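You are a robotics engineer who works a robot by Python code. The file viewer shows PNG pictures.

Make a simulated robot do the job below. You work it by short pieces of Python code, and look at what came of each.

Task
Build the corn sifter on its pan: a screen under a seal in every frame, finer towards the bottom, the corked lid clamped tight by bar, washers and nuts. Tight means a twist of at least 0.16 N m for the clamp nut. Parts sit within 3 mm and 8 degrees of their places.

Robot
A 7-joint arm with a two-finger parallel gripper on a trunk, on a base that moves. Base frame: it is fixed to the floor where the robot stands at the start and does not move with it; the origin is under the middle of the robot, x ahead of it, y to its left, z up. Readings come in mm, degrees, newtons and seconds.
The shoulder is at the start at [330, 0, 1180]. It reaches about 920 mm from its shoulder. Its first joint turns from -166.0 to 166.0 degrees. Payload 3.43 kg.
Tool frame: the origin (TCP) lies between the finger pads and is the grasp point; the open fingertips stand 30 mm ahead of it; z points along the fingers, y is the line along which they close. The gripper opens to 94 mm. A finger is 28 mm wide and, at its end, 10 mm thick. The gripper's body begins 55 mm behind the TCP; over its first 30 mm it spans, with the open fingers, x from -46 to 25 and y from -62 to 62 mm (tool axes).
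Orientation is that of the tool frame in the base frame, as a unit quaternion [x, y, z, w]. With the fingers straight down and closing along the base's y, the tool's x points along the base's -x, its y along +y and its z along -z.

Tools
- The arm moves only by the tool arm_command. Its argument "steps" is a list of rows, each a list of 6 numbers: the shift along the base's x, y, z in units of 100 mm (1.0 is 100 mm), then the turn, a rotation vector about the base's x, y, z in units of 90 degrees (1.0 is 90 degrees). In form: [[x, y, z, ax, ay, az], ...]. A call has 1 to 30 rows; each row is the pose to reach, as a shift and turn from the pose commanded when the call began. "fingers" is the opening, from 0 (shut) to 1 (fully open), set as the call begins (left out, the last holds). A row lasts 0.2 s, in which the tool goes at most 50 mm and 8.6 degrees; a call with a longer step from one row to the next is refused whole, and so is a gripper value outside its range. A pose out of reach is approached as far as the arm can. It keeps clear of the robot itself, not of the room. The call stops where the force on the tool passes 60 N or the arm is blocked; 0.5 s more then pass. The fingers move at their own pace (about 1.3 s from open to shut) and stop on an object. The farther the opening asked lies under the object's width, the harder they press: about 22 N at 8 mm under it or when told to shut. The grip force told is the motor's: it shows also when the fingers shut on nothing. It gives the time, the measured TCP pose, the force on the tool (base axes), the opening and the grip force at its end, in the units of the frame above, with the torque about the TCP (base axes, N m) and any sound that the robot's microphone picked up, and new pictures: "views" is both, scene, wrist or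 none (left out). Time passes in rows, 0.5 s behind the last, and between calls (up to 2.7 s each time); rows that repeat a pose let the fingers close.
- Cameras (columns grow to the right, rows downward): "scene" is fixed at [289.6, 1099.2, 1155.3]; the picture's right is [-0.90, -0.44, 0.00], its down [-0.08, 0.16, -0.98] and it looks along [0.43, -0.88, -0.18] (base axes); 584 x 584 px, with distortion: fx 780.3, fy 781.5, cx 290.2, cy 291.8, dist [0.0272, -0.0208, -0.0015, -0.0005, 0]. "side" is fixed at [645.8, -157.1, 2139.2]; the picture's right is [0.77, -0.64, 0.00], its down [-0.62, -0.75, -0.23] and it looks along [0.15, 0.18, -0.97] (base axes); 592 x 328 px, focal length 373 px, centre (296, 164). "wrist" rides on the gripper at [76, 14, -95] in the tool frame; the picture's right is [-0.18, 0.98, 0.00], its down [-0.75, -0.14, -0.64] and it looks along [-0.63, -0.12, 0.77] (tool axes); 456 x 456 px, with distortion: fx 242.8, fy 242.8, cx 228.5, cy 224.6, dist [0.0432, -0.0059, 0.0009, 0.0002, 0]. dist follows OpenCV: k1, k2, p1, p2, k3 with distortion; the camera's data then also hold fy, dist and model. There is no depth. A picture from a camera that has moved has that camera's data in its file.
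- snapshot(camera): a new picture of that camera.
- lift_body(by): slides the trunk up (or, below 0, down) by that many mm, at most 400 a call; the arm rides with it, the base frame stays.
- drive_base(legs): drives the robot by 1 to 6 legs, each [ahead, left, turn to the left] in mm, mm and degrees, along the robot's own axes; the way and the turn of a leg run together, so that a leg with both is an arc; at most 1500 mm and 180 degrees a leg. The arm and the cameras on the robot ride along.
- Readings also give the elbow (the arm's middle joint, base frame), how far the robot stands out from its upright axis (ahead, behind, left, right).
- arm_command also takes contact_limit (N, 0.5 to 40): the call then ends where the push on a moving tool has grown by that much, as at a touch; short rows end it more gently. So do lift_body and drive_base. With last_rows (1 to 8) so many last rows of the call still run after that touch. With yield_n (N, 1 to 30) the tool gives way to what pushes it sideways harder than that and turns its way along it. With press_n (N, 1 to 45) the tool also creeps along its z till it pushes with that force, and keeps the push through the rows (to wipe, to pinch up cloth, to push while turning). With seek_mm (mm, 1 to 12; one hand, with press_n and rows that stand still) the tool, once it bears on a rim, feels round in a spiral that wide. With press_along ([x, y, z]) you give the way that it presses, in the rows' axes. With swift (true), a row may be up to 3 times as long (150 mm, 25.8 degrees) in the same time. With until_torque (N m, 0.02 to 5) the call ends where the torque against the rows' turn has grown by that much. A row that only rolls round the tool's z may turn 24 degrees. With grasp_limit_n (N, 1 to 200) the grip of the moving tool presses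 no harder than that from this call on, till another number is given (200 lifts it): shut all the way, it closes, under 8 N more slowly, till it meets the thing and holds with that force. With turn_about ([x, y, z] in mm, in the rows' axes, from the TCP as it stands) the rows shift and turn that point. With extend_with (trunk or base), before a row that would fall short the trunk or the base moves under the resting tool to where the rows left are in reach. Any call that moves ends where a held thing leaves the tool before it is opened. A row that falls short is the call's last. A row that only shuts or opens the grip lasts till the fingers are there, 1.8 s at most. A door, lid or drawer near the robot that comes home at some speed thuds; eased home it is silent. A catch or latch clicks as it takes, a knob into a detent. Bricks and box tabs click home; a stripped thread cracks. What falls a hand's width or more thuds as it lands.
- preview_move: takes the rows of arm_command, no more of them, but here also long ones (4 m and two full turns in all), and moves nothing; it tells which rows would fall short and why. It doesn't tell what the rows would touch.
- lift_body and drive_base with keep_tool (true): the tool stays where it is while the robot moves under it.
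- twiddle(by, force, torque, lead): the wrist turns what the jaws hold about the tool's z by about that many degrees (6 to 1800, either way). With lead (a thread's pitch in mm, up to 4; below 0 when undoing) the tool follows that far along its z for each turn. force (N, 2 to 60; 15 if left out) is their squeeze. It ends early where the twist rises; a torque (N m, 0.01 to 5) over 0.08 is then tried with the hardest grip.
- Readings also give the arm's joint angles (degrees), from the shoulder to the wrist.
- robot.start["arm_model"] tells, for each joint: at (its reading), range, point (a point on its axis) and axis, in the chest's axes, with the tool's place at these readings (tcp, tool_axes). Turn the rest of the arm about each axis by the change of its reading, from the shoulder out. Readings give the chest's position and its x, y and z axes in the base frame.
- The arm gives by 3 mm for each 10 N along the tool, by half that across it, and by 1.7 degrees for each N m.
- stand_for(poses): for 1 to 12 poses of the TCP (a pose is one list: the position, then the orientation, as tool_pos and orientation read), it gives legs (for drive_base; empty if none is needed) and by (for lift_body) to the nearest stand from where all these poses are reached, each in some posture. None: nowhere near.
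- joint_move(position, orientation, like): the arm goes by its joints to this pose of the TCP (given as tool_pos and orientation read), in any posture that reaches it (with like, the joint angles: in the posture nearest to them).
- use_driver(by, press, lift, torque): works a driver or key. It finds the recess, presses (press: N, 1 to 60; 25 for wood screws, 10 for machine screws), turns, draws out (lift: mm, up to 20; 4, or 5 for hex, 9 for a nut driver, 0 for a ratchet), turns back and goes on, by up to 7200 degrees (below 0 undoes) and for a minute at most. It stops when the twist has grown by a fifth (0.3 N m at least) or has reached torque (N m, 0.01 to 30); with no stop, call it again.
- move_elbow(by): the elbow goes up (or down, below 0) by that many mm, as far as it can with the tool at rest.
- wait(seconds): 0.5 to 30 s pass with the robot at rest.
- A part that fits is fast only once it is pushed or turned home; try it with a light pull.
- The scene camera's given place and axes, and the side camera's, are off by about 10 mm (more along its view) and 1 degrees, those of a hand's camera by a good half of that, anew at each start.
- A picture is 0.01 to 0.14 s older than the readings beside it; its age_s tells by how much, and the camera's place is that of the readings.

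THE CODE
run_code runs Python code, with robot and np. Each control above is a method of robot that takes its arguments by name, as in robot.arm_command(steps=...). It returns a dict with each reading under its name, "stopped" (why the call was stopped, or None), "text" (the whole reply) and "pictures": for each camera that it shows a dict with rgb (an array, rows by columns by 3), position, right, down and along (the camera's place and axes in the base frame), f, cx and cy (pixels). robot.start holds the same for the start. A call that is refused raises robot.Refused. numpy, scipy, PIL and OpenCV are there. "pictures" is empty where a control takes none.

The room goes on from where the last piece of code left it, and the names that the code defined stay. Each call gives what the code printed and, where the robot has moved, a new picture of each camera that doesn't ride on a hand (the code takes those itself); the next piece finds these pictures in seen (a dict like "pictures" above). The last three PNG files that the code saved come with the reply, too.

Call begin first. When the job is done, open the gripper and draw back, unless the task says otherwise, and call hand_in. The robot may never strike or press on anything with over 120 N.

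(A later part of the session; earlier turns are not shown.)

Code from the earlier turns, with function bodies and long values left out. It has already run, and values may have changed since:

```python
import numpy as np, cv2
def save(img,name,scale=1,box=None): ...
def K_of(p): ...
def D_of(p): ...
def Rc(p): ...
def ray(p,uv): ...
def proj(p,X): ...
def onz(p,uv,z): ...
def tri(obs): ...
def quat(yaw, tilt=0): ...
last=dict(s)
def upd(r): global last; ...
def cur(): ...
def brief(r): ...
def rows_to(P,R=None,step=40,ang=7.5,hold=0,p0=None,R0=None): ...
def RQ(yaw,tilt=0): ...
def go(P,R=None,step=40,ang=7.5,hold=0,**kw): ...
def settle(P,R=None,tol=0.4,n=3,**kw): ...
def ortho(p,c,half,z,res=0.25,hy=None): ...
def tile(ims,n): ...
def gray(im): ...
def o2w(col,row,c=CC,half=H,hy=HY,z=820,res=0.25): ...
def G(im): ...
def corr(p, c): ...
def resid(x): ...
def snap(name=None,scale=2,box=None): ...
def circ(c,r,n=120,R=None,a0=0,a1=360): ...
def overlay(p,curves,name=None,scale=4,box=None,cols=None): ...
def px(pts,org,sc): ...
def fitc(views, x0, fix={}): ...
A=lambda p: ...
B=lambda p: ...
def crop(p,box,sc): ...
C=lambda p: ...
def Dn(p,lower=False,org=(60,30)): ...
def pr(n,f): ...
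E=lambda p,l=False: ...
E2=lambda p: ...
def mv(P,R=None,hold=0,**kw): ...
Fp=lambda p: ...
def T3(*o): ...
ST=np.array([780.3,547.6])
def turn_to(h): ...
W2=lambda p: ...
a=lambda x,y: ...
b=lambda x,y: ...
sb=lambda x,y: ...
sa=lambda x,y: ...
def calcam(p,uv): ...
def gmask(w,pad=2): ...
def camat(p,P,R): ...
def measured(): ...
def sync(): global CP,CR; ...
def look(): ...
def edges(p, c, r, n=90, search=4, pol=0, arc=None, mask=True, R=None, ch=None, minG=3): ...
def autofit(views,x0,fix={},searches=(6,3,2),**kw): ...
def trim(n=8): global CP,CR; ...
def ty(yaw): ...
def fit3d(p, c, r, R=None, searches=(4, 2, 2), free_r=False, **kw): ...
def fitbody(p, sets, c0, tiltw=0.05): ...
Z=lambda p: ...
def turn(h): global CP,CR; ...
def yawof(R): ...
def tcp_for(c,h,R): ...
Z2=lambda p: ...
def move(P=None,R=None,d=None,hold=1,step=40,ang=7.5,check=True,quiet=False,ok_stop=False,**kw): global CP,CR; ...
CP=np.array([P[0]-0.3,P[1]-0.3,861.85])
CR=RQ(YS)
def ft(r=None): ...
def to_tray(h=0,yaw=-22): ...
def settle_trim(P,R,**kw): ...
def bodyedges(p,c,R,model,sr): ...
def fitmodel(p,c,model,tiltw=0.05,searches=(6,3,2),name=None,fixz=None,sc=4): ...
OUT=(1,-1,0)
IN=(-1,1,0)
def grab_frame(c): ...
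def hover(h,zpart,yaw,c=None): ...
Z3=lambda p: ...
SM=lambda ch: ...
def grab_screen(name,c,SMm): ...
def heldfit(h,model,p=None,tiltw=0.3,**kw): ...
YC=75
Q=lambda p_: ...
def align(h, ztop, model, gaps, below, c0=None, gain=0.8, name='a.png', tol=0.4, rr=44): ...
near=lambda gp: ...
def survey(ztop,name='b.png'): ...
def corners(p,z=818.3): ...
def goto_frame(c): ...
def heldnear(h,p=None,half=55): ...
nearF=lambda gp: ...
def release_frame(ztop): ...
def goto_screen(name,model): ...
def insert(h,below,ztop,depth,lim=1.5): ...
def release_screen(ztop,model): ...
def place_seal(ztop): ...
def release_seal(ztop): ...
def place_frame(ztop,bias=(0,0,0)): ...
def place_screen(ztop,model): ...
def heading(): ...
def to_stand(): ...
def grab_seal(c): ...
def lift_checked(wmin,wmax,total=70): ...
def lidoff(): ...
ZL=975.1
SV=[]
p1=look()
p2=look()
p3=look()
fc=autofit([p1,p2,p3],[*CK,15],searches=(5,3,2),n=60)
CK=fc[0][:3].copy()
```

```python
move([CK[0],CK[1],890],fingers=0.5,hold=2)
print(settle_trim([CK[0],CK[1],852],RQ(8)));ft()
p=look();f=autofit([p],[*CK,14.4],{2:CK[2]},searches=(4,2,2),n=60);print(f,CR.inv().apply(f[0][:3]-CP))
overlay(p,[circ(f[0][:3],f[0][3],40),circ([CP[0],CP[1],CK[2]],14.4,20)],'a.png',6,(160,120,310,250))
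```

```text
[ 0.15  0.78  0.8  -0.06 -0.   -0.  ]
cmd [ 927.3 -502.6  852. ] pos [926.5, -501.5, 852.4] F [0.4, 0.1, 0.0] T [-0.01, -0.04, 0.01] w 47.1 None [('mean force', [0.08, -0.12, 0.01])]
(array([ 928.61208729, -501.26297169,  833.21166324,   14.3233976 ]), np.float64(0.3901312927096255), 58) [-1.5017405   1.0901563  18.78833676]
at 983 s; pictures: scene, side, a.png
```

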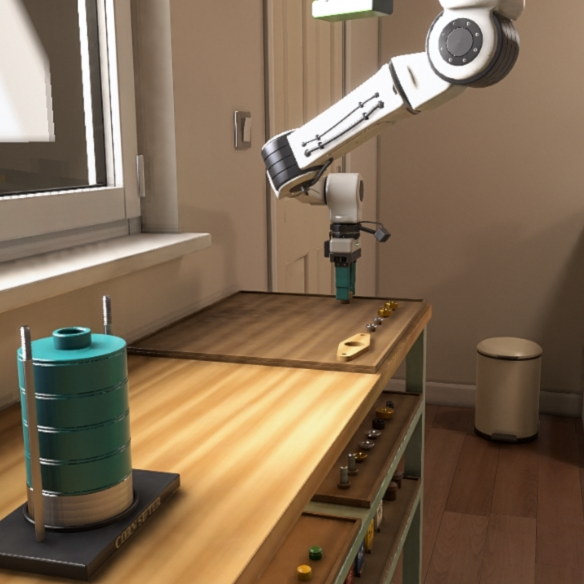

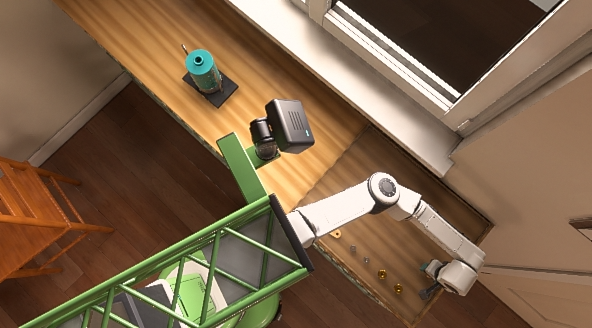

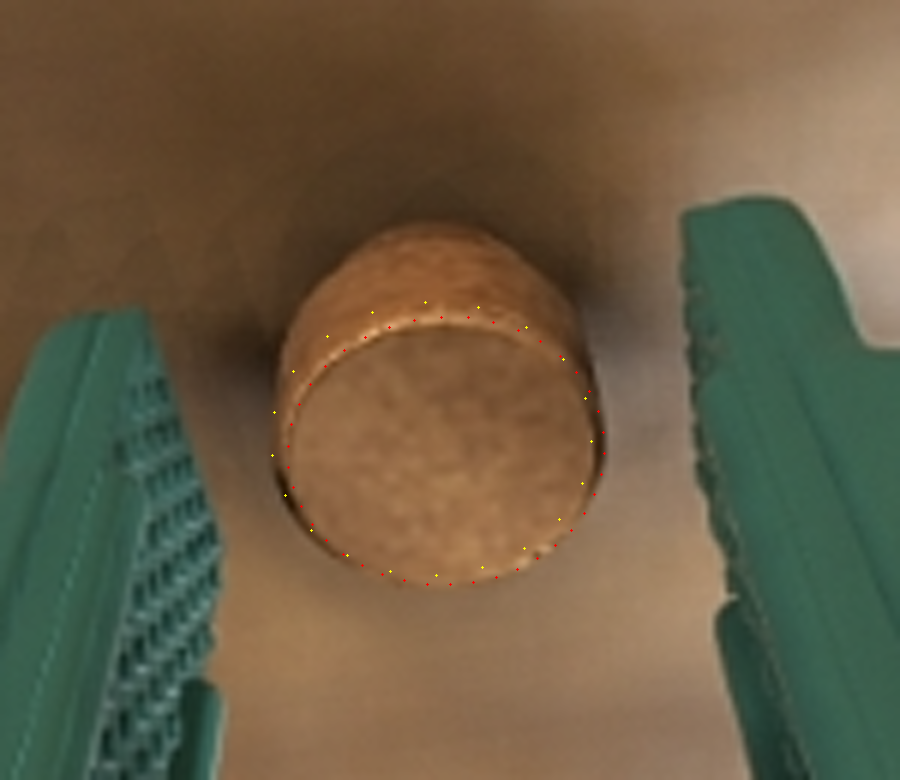

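```python
move(d=(1.0,0.9,-0.3),hold=2)
move(fingers=0.36,hold=4);ft()
move(fingers=0,hold=5);ft()
def corkfit(h,name=None):
    p=look();c=CP+CR.apply(h);f=autofit([p],[*c,14.4],{3:14.4},searches=(4,2,2),n=60)
    hh=CR.inv().apply(f[0][:3]-CP);print('cork',hh.round(2),round(f[1],2),f[2],last['grip_width'])
    if name: overlay(p,[circ(f[0][:3],f[0][3],40)],name,6,(160,120,310,250))
    return hh
hc=corkfit([0,0,18.5])
for dz in (2,3,5):
    move(d=(0,0,dz),step=2,hold=2);hc=corkfit(hc,'a.png')
```

```text
cmd [ 928.3 -501.7  851.7] pos [929.3, -502.0, 853.3] F [-0.5, -0.2, 0.5] T [0.0, 0.01, -0.01] w 33.9 None [('mean force', [0.05, -0.07, 0.06])]
cmd [ 928.3 -501.7  851.7] pos [929.5, -501.4, 852.0] F [-0.8, 0.0, 1.2] T [0.01, -0.01, 0.02] w 28.7 None [('mean force', [0.09, -0.09, -0.14])]
cork [-2.33 -0.04 21.4 ] 0.21 32 28.7
cork [-2.360e+00 -2.000e-02  2.147e+01] 0.21 32 28.7
cork [-2.31 -0.06 21.41] 0.23 33 28.7
cork [-2.370e+00  1.000e-02  2.148e+01] 0.18 33 28.7
at 990 s; pictures: scene, side, a.png
```

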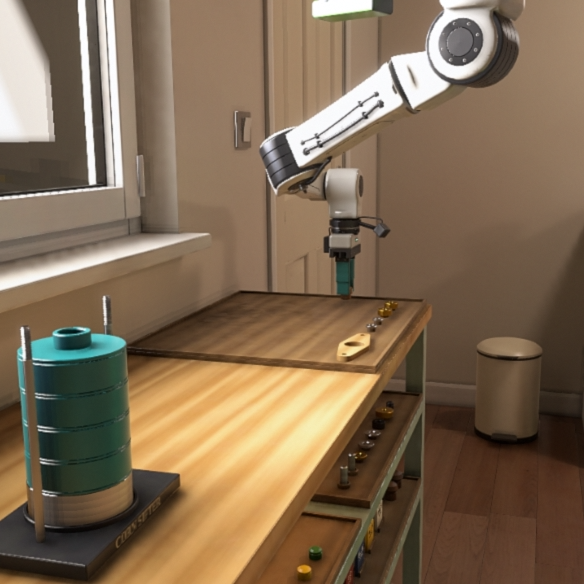

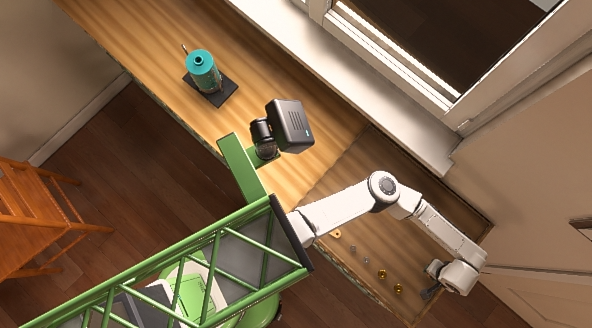

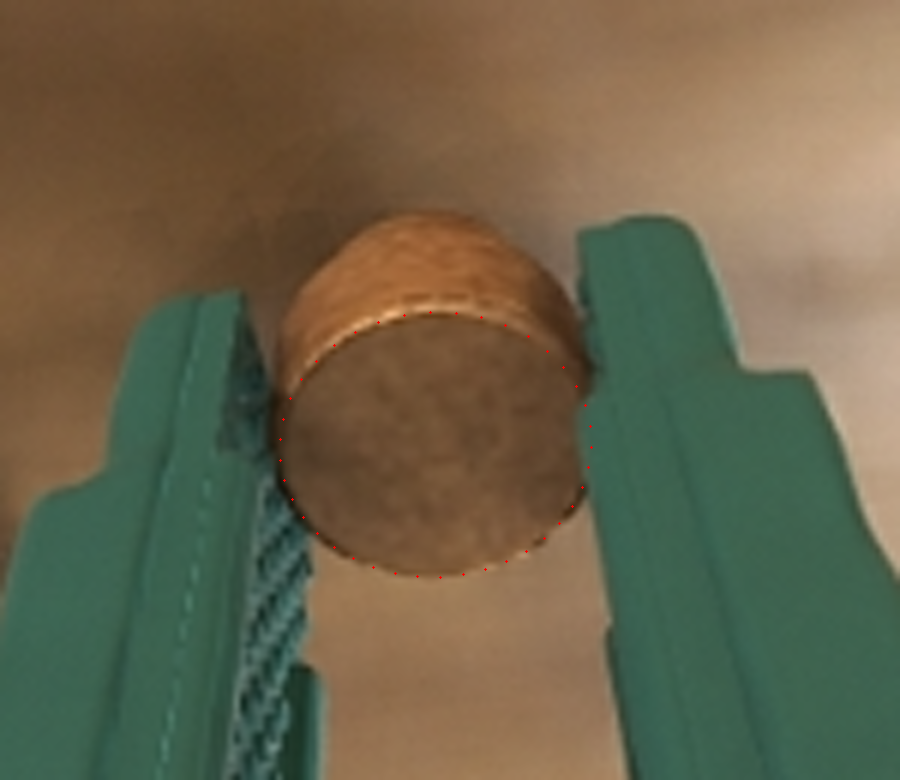

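```python
def corkfit(h,name=None):
    p=look();c=CP+CR.apply(h);f=autofit([p],[*c,14.1],{2:c[2]},searches=(3,2,2),n=60)
    hh=CR.inv().apply(f[0][:3]-CP);print('cork',hh.round(2),'r',f[0][3].round(2),round(f[1],2),f[2],last['grip_width'])
    if name: overlay(p,[circ(f[0][:3],f[0][3],40),circ(f[0][:3]-[0,0,13],15,40)],name,6,(160,120,310,250))
    return hh
hc=corkfit([-0.3,0,18.3])
move(d=(0,0,40),step=10,hold=2);hc=corkfit(hc,'a.png')
assert 27<last['grip_width']<31
to_stand();ft();corkfit(hc)
print(hover(hc,ZL+14+25+25,YC,c=[780.5,548.3]));ft()
p=look();save(p['rgb'],'b.png',4,(120,40,340,260))
```

```text
cork [-0.34  0.3  18.3 ] r 13.99 0.17 33 28.7
cork [-0.3   0.33 18.3 ] r 13.99 0.19 34 28.7
cmd [ 679.6  484.  1099. ] pos [678.0, 484.2, 1098.9] F [0.4, 0.0, 0.4] T [0.0, -0.01, -0.03] w 28.7 None []
cork [-0.16  0.82 18.3 ] r 14.34 0.3 33 28.7
[-1.96  0.3   0.82 -0.09 -0.07  0.05]
cmd [ 780.7  547.9 1057.4] pos [780.9, 545.7, 1057.5] F [-0.3, 0.4, 0.6] T [-0.01, 0.0, 0.0] w 28.7 None [('mean force', [-0.11, -0.04, 0.01])]
at 1003 s; pictures: scene, side, a.png, b.png
```

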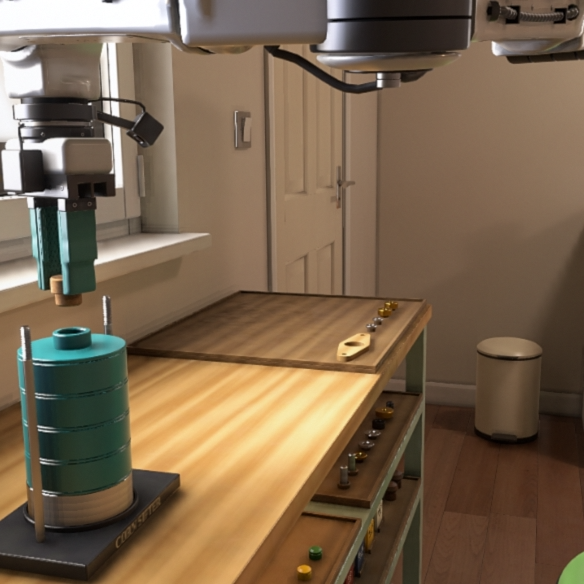

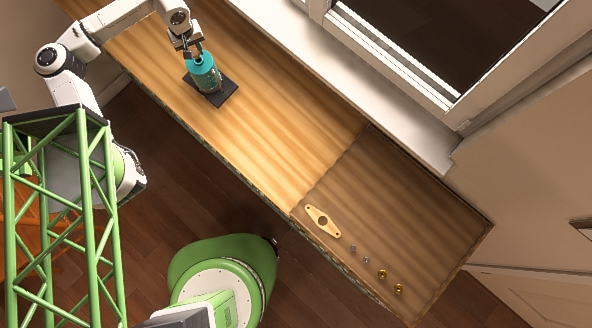

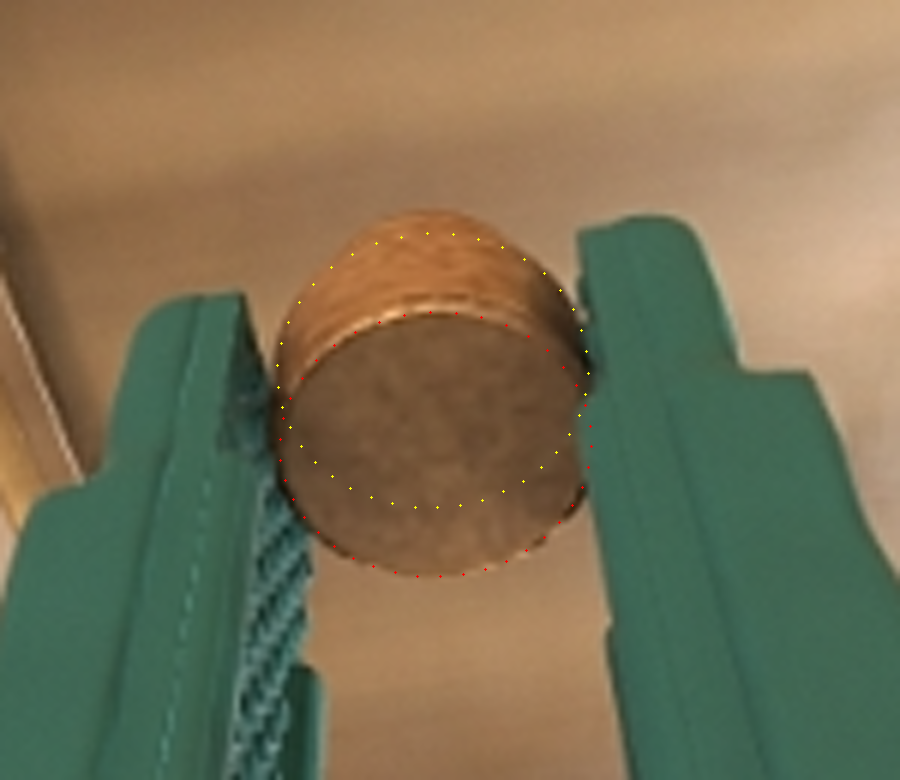

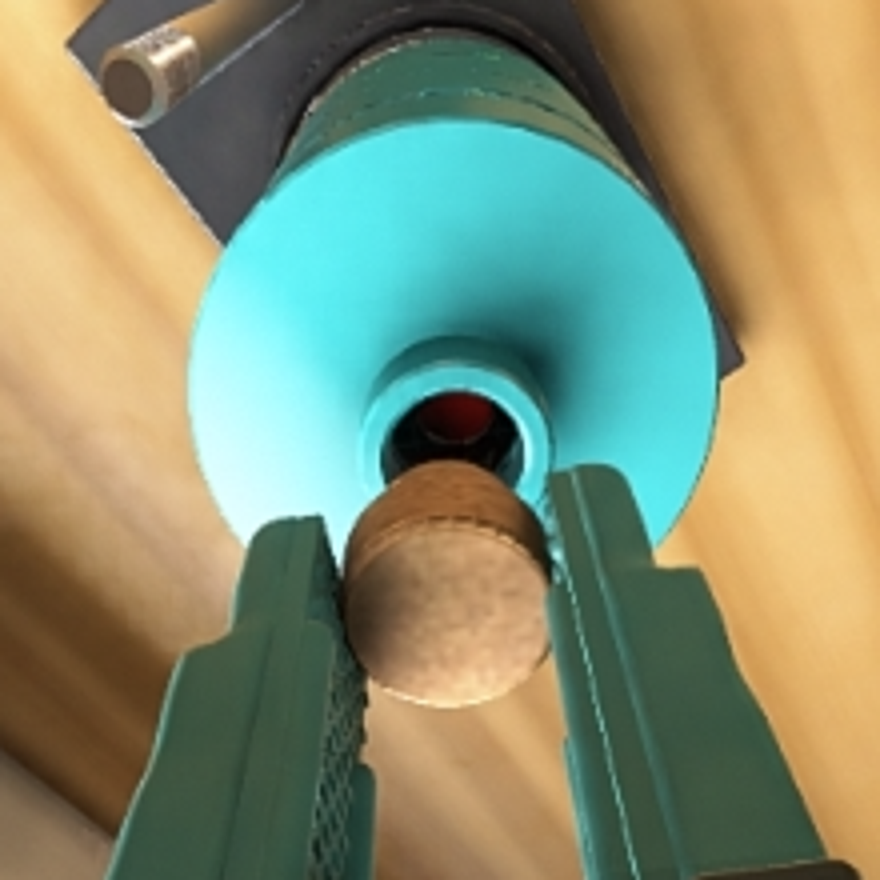

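```python
ZN=ZL+14
def lidfit(p,c):
    f=fitmodel(p,[c[0],c[1],ZL-0.6],[(0,48,OUT,0,115)],tiltw=30,searches=(5,2,2),fixz=ZL-0.6)
    g=fitmodel(p,[c[0],c[1],ZL-0.6],[(0,48,OUT,0,115)],tiltw=30,searches=(5,2,2))
    return f,g
c=np.array([780.5,548.3]);d=np.zeros(2)
for gp in (25,15,8,4,4):
    move([CP[0]+0.8*d[0],CP[1]+0.8*d[1],ZN+gp+25.3+hc[2]],hold=2,contact_limit=3,step=10)
    p=look();f,g=lidfit(p,c);c=f[0][:2]
    d=c-(CP+CR.apply(hc))[:2];print(gp,f[0],g[0],f[2],'d',d.round(2),'free z d',(g[0][:2]-(CP+CR.apply(hc))[:2]).round(2))
overlay(p,[circ([*c,ZL],48),circ([*c,ZN],12.3,30),circ([*c,ZN],17,30),circ(CP+CR.apply(hc)-[0,0,25.3],11,30)],'a.png',6,(140,80,320,240))
s=robot.snapshot(camera='scene')['pictures']['scene'];save(s['rgb'],'c.png',8,(10,270,130,370))
```

```text
25 [778.84 548.7  974.5 ] [778.74 548.59 976.08] [(54, 0.19, 0.25)] d [-1.66  0.4 ] free z d [-1.76  0.29]
15 [778.47 548.76 974.5 ] [778.36 548.69 975.79] [(52, 0.14, 0.22)] d [-0.7   0.14] free z d [-0.81  0.07]
8 [779.3  547.53 974.5 ] [779.15 547.46 975.98] [(51, 0.14, 0.21)] d [ 0.69 -1.2 ] free z d [ 0.54 -1.27]
4 [778.68 548.12 974.5 ] [778.55 548.05 975.79] [(51, 0.14, 0.22)] d [-0.48  0.35] free z d [-0.61  0.28]
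4 [778.39 548.36 974.5 ] [778.26 548.26 975.99] [(51, 0.15, 0.27)] d [-0.39  0.31] free z d [-0.52  0.21]
at 1007 s; pictures: scene, side, a.png, c.png
```

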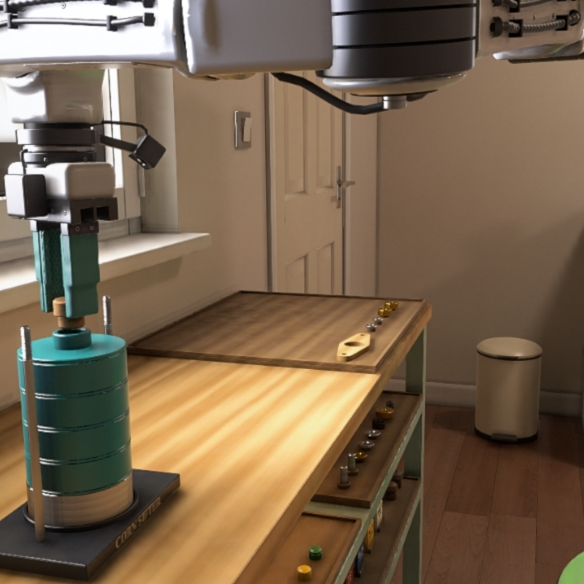

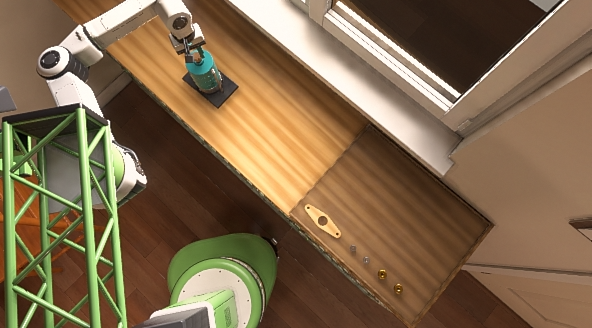

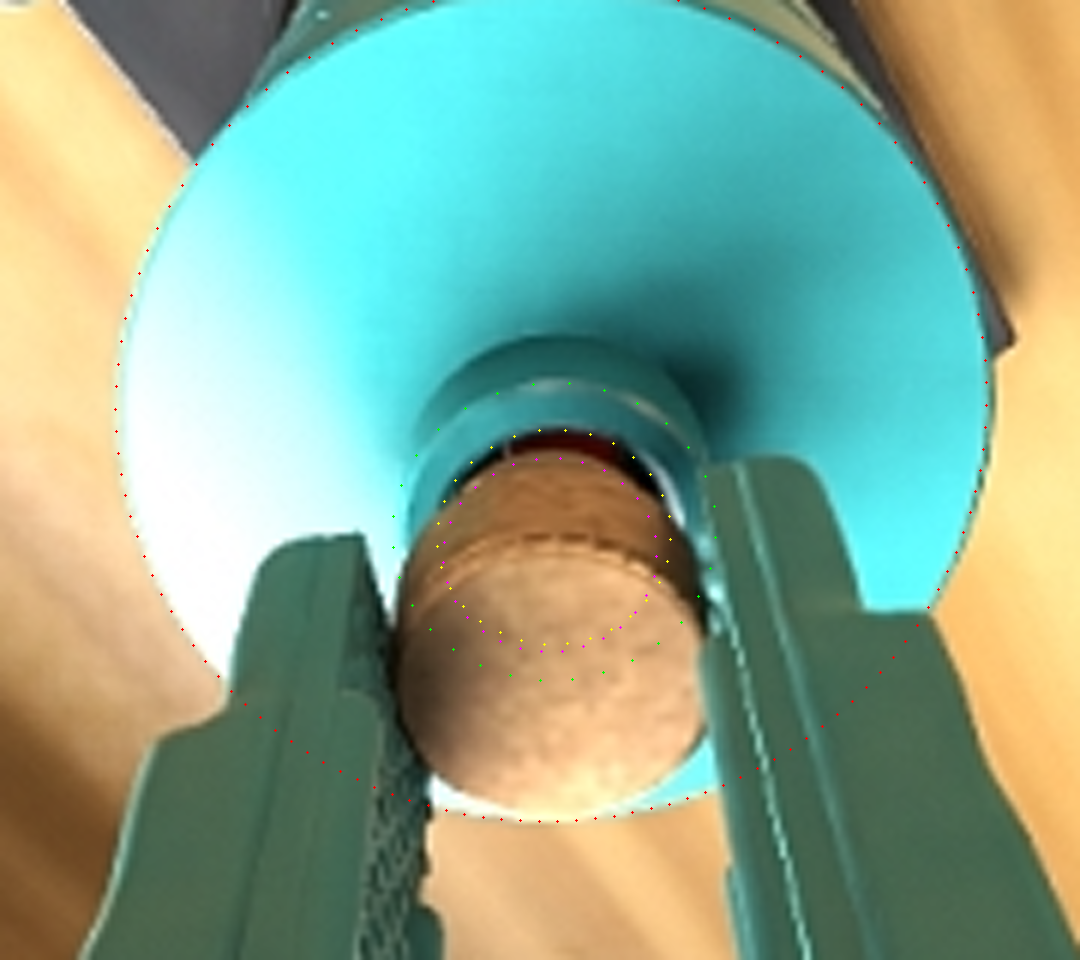

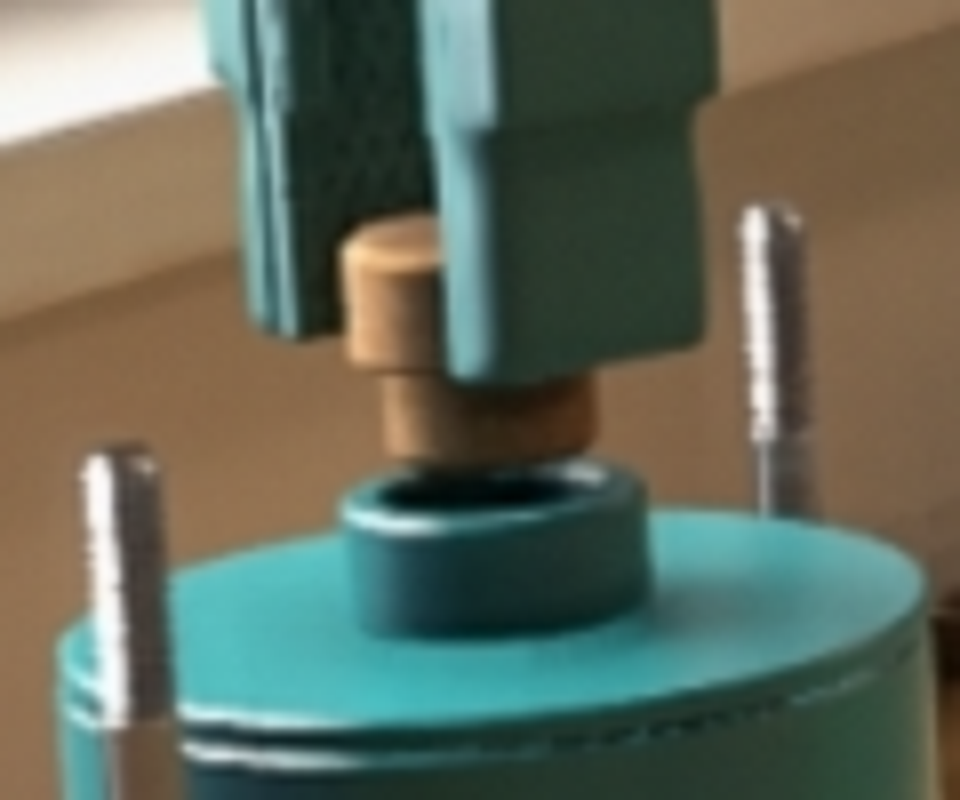

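```python
move(d=(-0.3,0.2,0),hold=1)
z0=ZN+25.3+hc[2]
r=move([CP[0],CP[1],z0-5],hold=2,step=1,contact_limit=2,ok_stop=True,check=False);ft();print('depth',z0-CP[2])
if not r['stopped']:
    r=move([CP[0],CP[1],z0-16],hold=1,step=1,contact_limit=3,ok_stop=True,check=False);ft();print('depth',z0-CP[2])
p=look();save(p['rgb'],'a.png',5,(140,80,320,260))
s=robot.snapshot(camera='scene')['pictures']['scene'];save(s['rgb'],'c.png',8,(10,270,130,370))
```

```text
cmd [ 778.7  547.9 1030.6] pos [779.8, 547.4, 1030.4] F [-0.1, -0.2, -0.3] T [0.01, -0.02, 0.01] w 28.7 stopped in row 8: the force on the tool  [('stopped in row 8', "the force on the tool changed by as much as was asked; the commanded pose now lies on the row's line, as far along as the tool got")]
depth 2.1170472800315565
at 1009 s; pictures: scene, side, a.png, c.png
```

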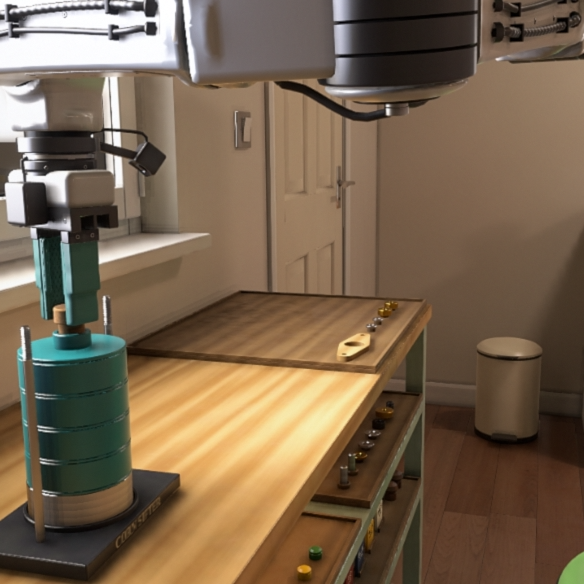

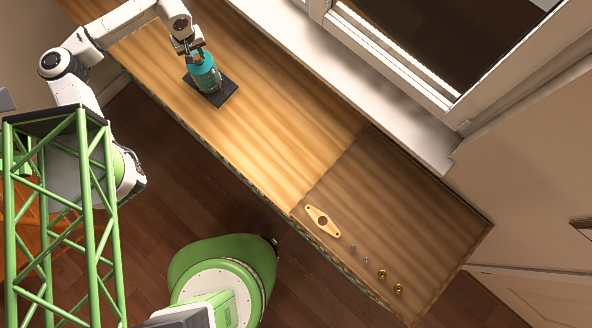

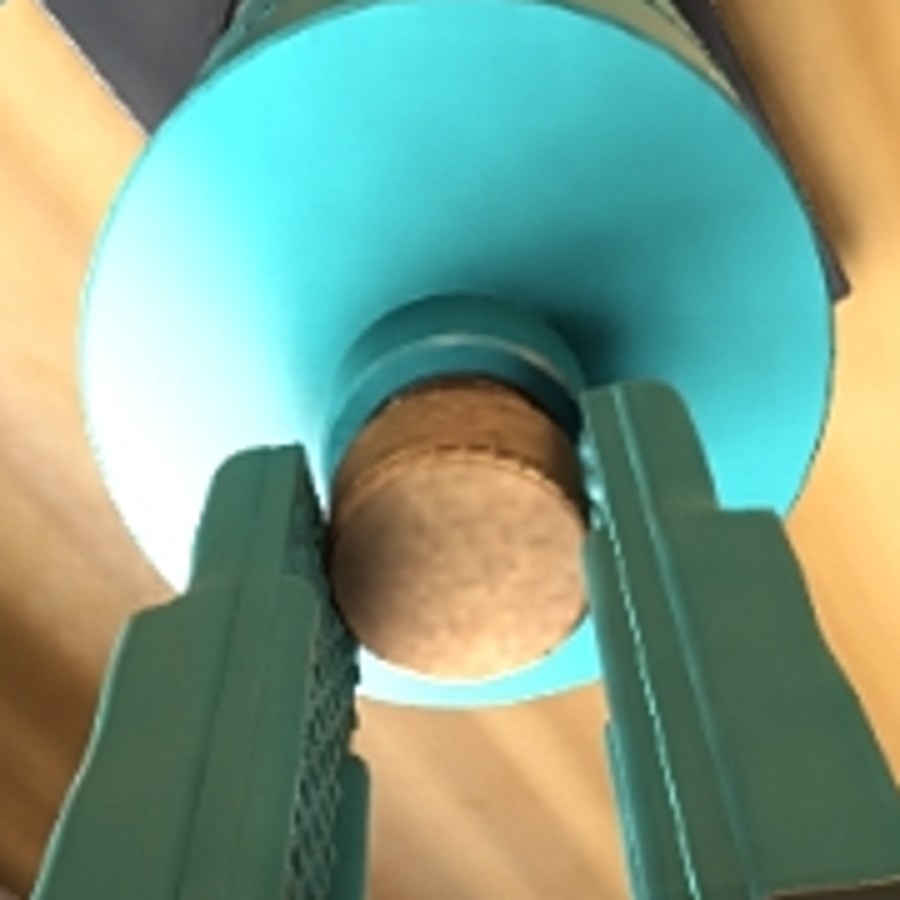

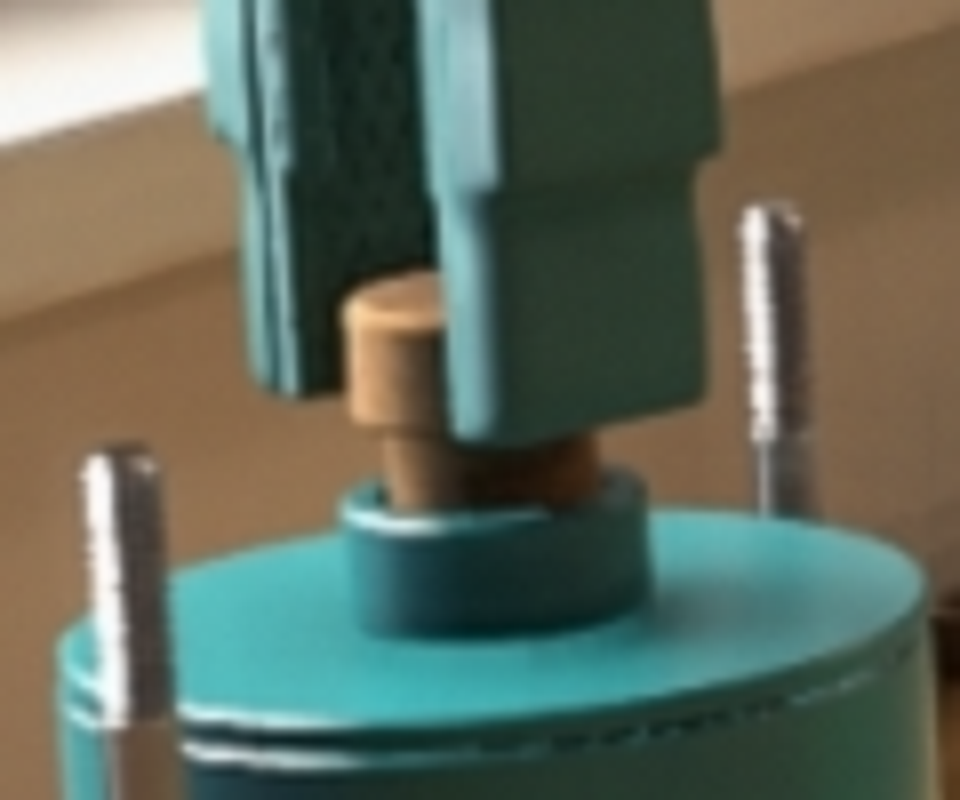

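```python
for k in range(6):
    r=move(d=(0,0,-2),hold=3,step=1,contact_limit=6,ok_stop=True,check=False);ft();print('depth',round(z0-CP[2],1))
    if r['stopped']: break
p=look();save(p['rgb'],'a.png',5,(140,80,320,260))
s=robot.snapshot(camera='scene')['pictures']['scene'];save(s['rgb'],'c.png',8,(10,270,130,370))
```

```text
cmd [ 778.7  547.9 1028.6] pos [779.0, 548.1, 1027.3] F [0.8, 0.6, 0.4] T [0.04, 0.01, -0.04] w 28.7 None [('mean force', [0.01, 0.41, -0.13])]
depth 4.1
cmd [ 778.7  547.9 1026.6] pos [778.4, 547.8, 1025.5] F [0.6, 0.3, -0.4] T [-0.01, -0.01, 0.01] w 28.7 None [('mean force', [-0.34, 0.31, -0.13])]
depth 6.1
cmd [ 778.7  547.9 1024.6] pos [778.9, 546.8, 1022.9] F [0.4, 0.7, -0.3] T [0.02, 0.03, 0.01] w 28.7 None [('mean force', [0.04, 0.58, -0.01])]
depth 8.1
cmd [ 778.7  547.9 1022.6] pos [779.0, 546.7, 1021.9] F [-0.2, 0.1, 1.2] T [0.0, -0.03, -0.02] w 28.7 None [('mean force', [-0.17, -0.13, 0.0])]
depth 10.1
cmd [ 778.7  547.9 1020.6] pos [778.6, 548.0, 1021.8] F [2.2, 1.0, 2.0] T [0.05, -0.04, 0.01] w 28.7 None [('mean force', [0.68, 1.04, 1.87]), ('heard', 'snap')]
depth 12.1
cmd [ 778.7  547.9 1018.6] pos [778.9, 547.8, 1021.8] F [-0.6, 1.9, 6.2] T [0.02, 0.06, 0.03] w 28.7 None [('mean force', [-0.56, 1.66, 6.08])]
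depth 14.1
at 1017 s; pictures: scene, side, a.png, c.png
```

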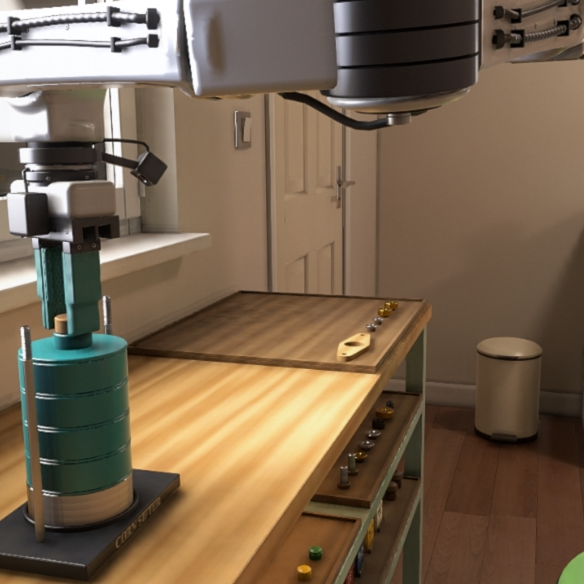

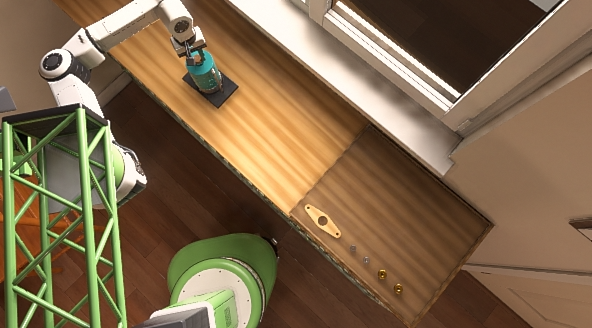

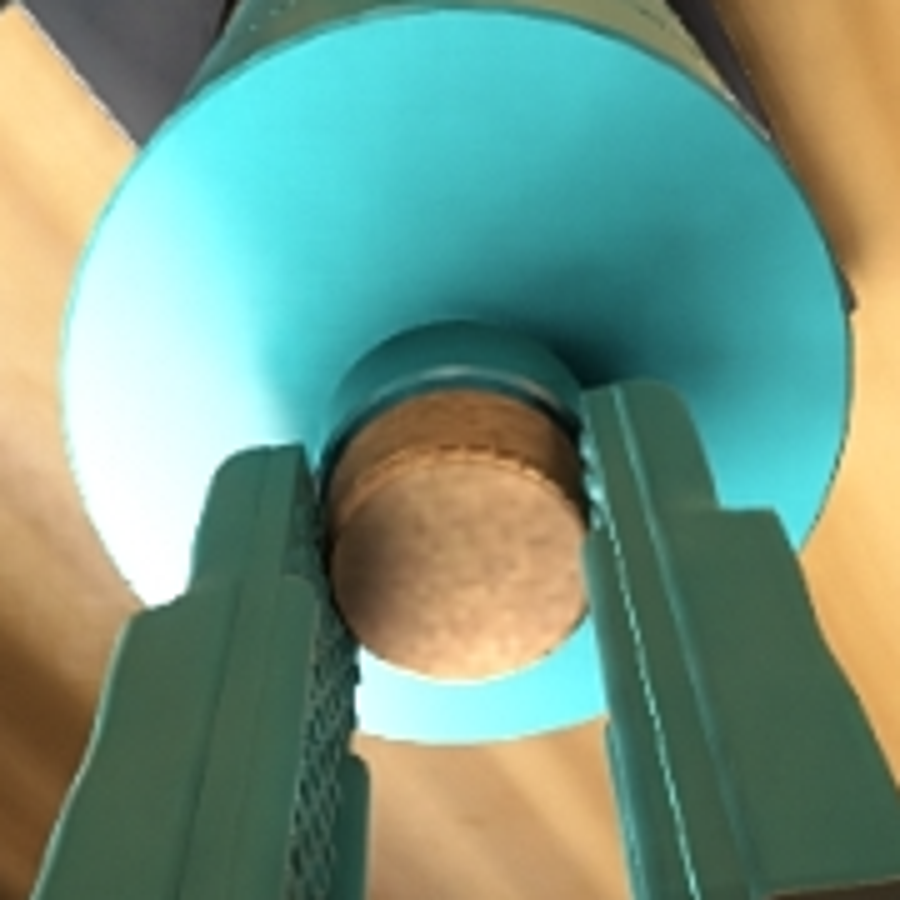

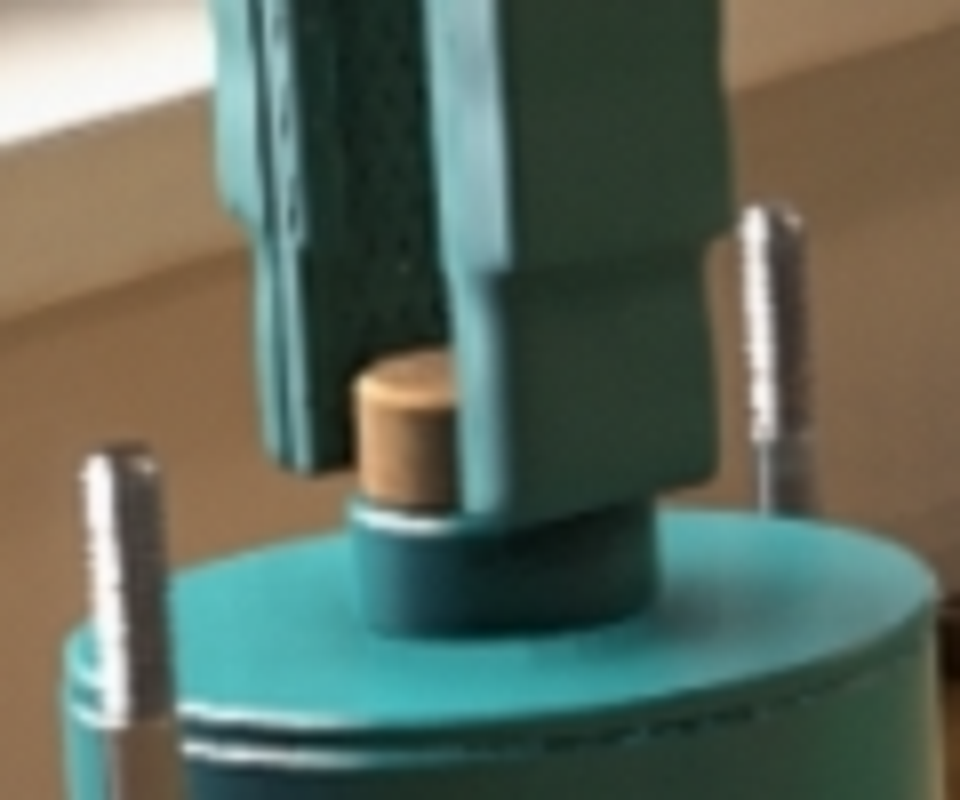

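```python
move([CP[0],CP[1],1021.0],hold=3);ft()
def lidoff2():
    p=look()
    t=autofit([p],[791.5,481.1,1010.3,3.05],{2:1010.3},searches=(8,4,2),n=40,mask=False)
    f,g=lidfit(p,CP[:2])
    o=f[0][:2]-t[0][:2]-np.array([-11.6,67.05]);print('off',o.round(2),t[0].round(2),round(t[1],2),f[0],g[0]);return o,p,t
o,p,t=lidoff2()
overlay(p,[circ(t[0][:3],t[0][3],24)],'a.png',8,(70,10,200,120))
# the same measure in the survey picture taken when the lid was centred (yaw 75)
f,g=lidfit(SV[0],ST);t0=autofit([SV[0]],[791.9,481.5,1010.3,3.05],{2:1010.3},searches=(4,2,2),n=40,mask=False);print(f[0][:2]-t0[0][:2]-np.array([-11.6,67.05]))
```

```text
cmd [ 778.7  547.9 1021. ] pos [778.9, 547.5, 1022.3] F [-0.9, 0.0, 0.4] T [0.02, 0.03, 0.03] w 28.7 None [('mean force', [-0.61, 1.08, 1.53])]
off [-0.72 -1.14] [ 791.    481.48 1010.3     3.02] 0.05 [778.68 547.39 974.5 ] [778.58 547.28 975.99]
[-0.68035954 -0.0607318 ]
at 1018 s; pictures: scene, side, a.png
```

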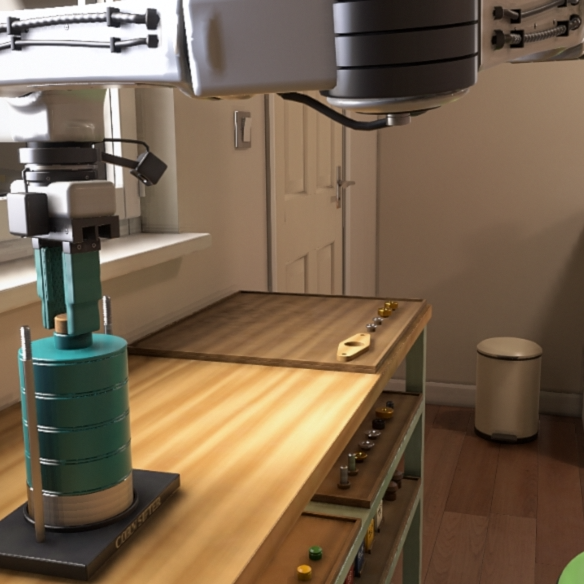

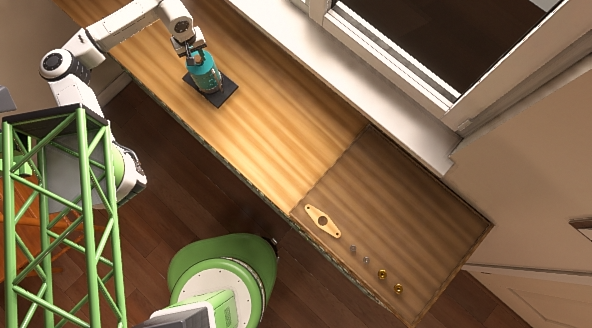

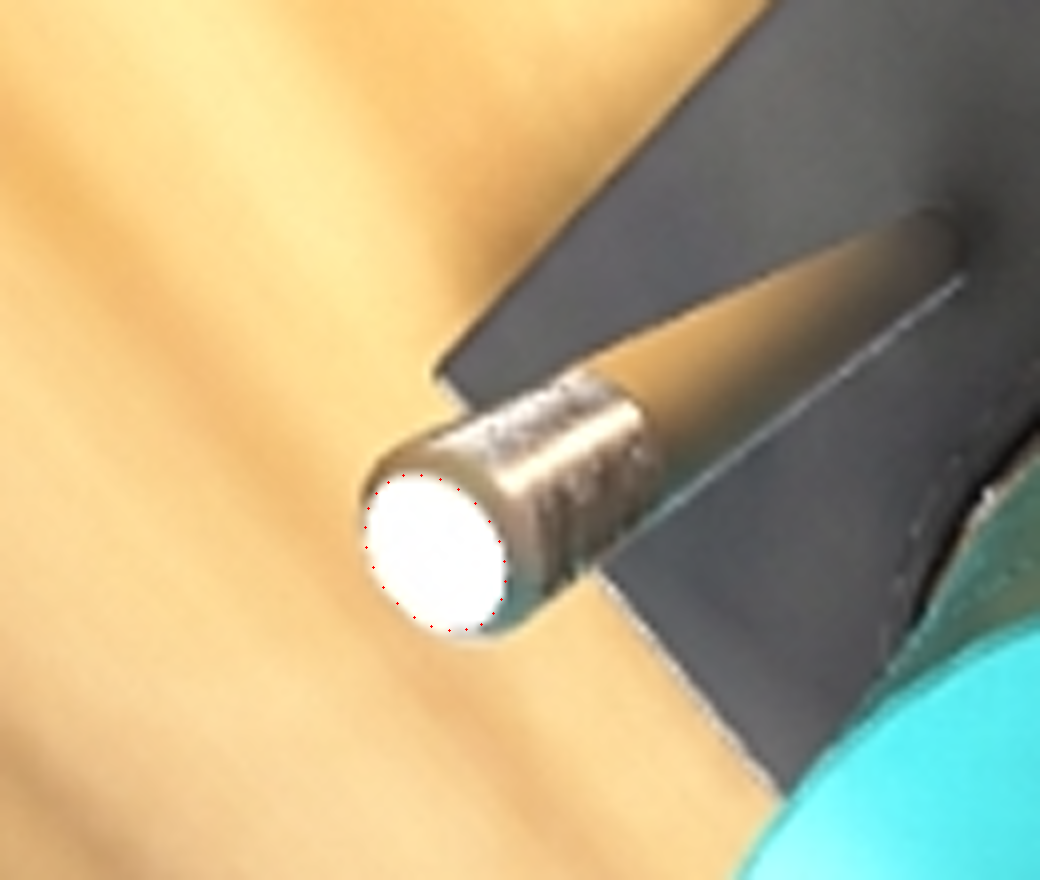

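```python
move(d=(0.2,0.8,0.3),hold=3);ft();o,p,t=lidoff2()
if o[1]<-0.4:
    move(d=(0,0.5,0),hold=3);ft();o,p,t=lidoff2()
```

```text
cmd [ 778.9  548.7 1021.3] pos [780.7, 548.3, 1021.0] F [-0.2, -0.2, 0.3] T [-0.02, 0.0, -0.01] w 28.7 None [('mean force', [-0.42, -0.32, 1.07])]
off [ 0.12 -0.56] [ 790.5   481.71 1010.3     3.06] 0.07 [779.02 548.2  974.5 ] [778.82 548.09 976.28]
cmd [ 778.9  549.2 1021.3] pos [778.9, 548.6, 1020.7] F [-0.8, -0.3, 1.0] T [-0.04, -0.02, 0.0] w 28.7 None [('mean force', [-0.08, -0.66, 1.11])]
off [-0.1   0.46] [ 790.79  481.24 1010.3     2.99] 0.07 [779.09 548.75 974.5 ] [778.85 548.67 976.34]
at 1020 s; pictures: scene, side
```

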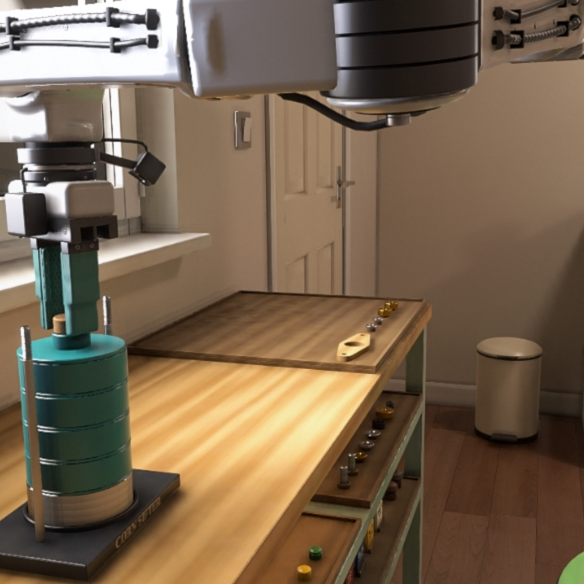

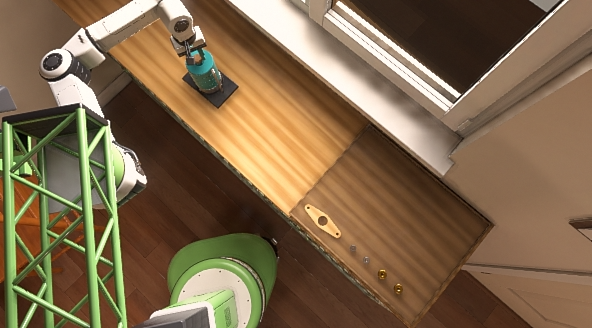

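```python
move(d=(-0.2,-0.3,0),hold=2)
move(fingers=0.5,hold=5);ft()
move(d=(0,0,45),step=10,hold=2,contact_limit=4)
move(fingers=1,hold=2)
def survey2(yaws=((9.8,12),(-25,5),(-65,0)),z=1066):
    out=[]
    for yaw,dx in yaws:
        move([ST[0]+dx,ST[1],z],RQ(yaw),hold=3);p=look();out.append(p)
        tips=[autofit([p],[*t,1010.3,3.3],{2:1010.3},searches=(6,3,2),n=40,mask=False) for t in ([769,615.4],[792.5,481.8])]
        dsk=autofit([p],[*ST,ZL-0.5,48],{3:48},searches=(5,2,2),ch=OUT,mask=False)
        ck=autofit([p],[*ST,ZN+14,14.2],{2:ZN+14},searches=(5,2,2),n=60,mask=False,ch=IN)
        m=(tips[0][0][:2]+tips[1][0][:2])/2;u=tips[0][0][:2]-tips[1][0][:2];L=np.linalg.norm(u);u/=L;v=np.array([u[1],-u[0]])
        print([ (t[0].round(1),round(t[1],2)) for t in tips],round(L,1));print('   disc',dsk[0].round(1),round(dsk[1],2),'cork',ck[0].round(1),round(ck[1],2),' along/across disc',np.round([(dsk[0][:2]-m)@u,(dsk[0][:2]-m)@v],2),'cork',np.round([(ck[0][:2]-m)@u,(ck[0][:2]-m)@v],2))
    return out
SV2=survey2()
save(SV2[0]['rgb'],'a.png',4,(110,20,370,220))
s=robot.snapshot(camera='scene')['pictures']['scene'];save(s['rgb'],'c.png',8,(10,280,130,380))
```

```text
cmd [ 778.7  548.9 1021.3] pos [779.4, 546.4, 1020.8] F [0.2, -0.6, -0.3] T [0.0, 0.02, -0.06] w 46.6 None [('mean force', [0.28, 0.13, 0.42])]
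[(array([ 767.7,  615.5, 1010.3,    3.1]), np.float64(0.1)), (array([ 791.2,  481. , 1010.3,    3. ]), np.float64(0.17))] 136.6
   disc [778.7 547.5 975.4  48. ] 0.14 cork [ 778.   547.4 1003.1   15.5] 0.24  along/across disc [-0.59 -0.86] cork [-0.63 -1.58]
[(array([ 768.3,  615.3, 1010.3,    3. ]), np.float64(0.06)), (array([ 792. ,  480.7, 1010.3,    3. ]), np.float64(0.22))] 136.6
   disc [779.3 547.1 975.2  48. ] 0.19 cork [ 779.2  547.  1003.1   15.3] 0.19  along/across disc [-0.72 -1.  ] cork [-0.84 -1.16]
[(array([ 767.8,  615.4, 1010.3,    4.1]), np.float64(0.15)), (array([ 790.8,  481.6, 1010.3,    3.1]), np.float64(0.29))] 135.7
   disc [778.7 547.3 974.8  48. ] 0.19 cork [ 778.4  547.7 1003.1   15.5] 0.27  along/across disc [-1.03 -0.74] cork [-0.64 -1.02]
at 1033 s; pictures: scene, side, a.png, c.png
```

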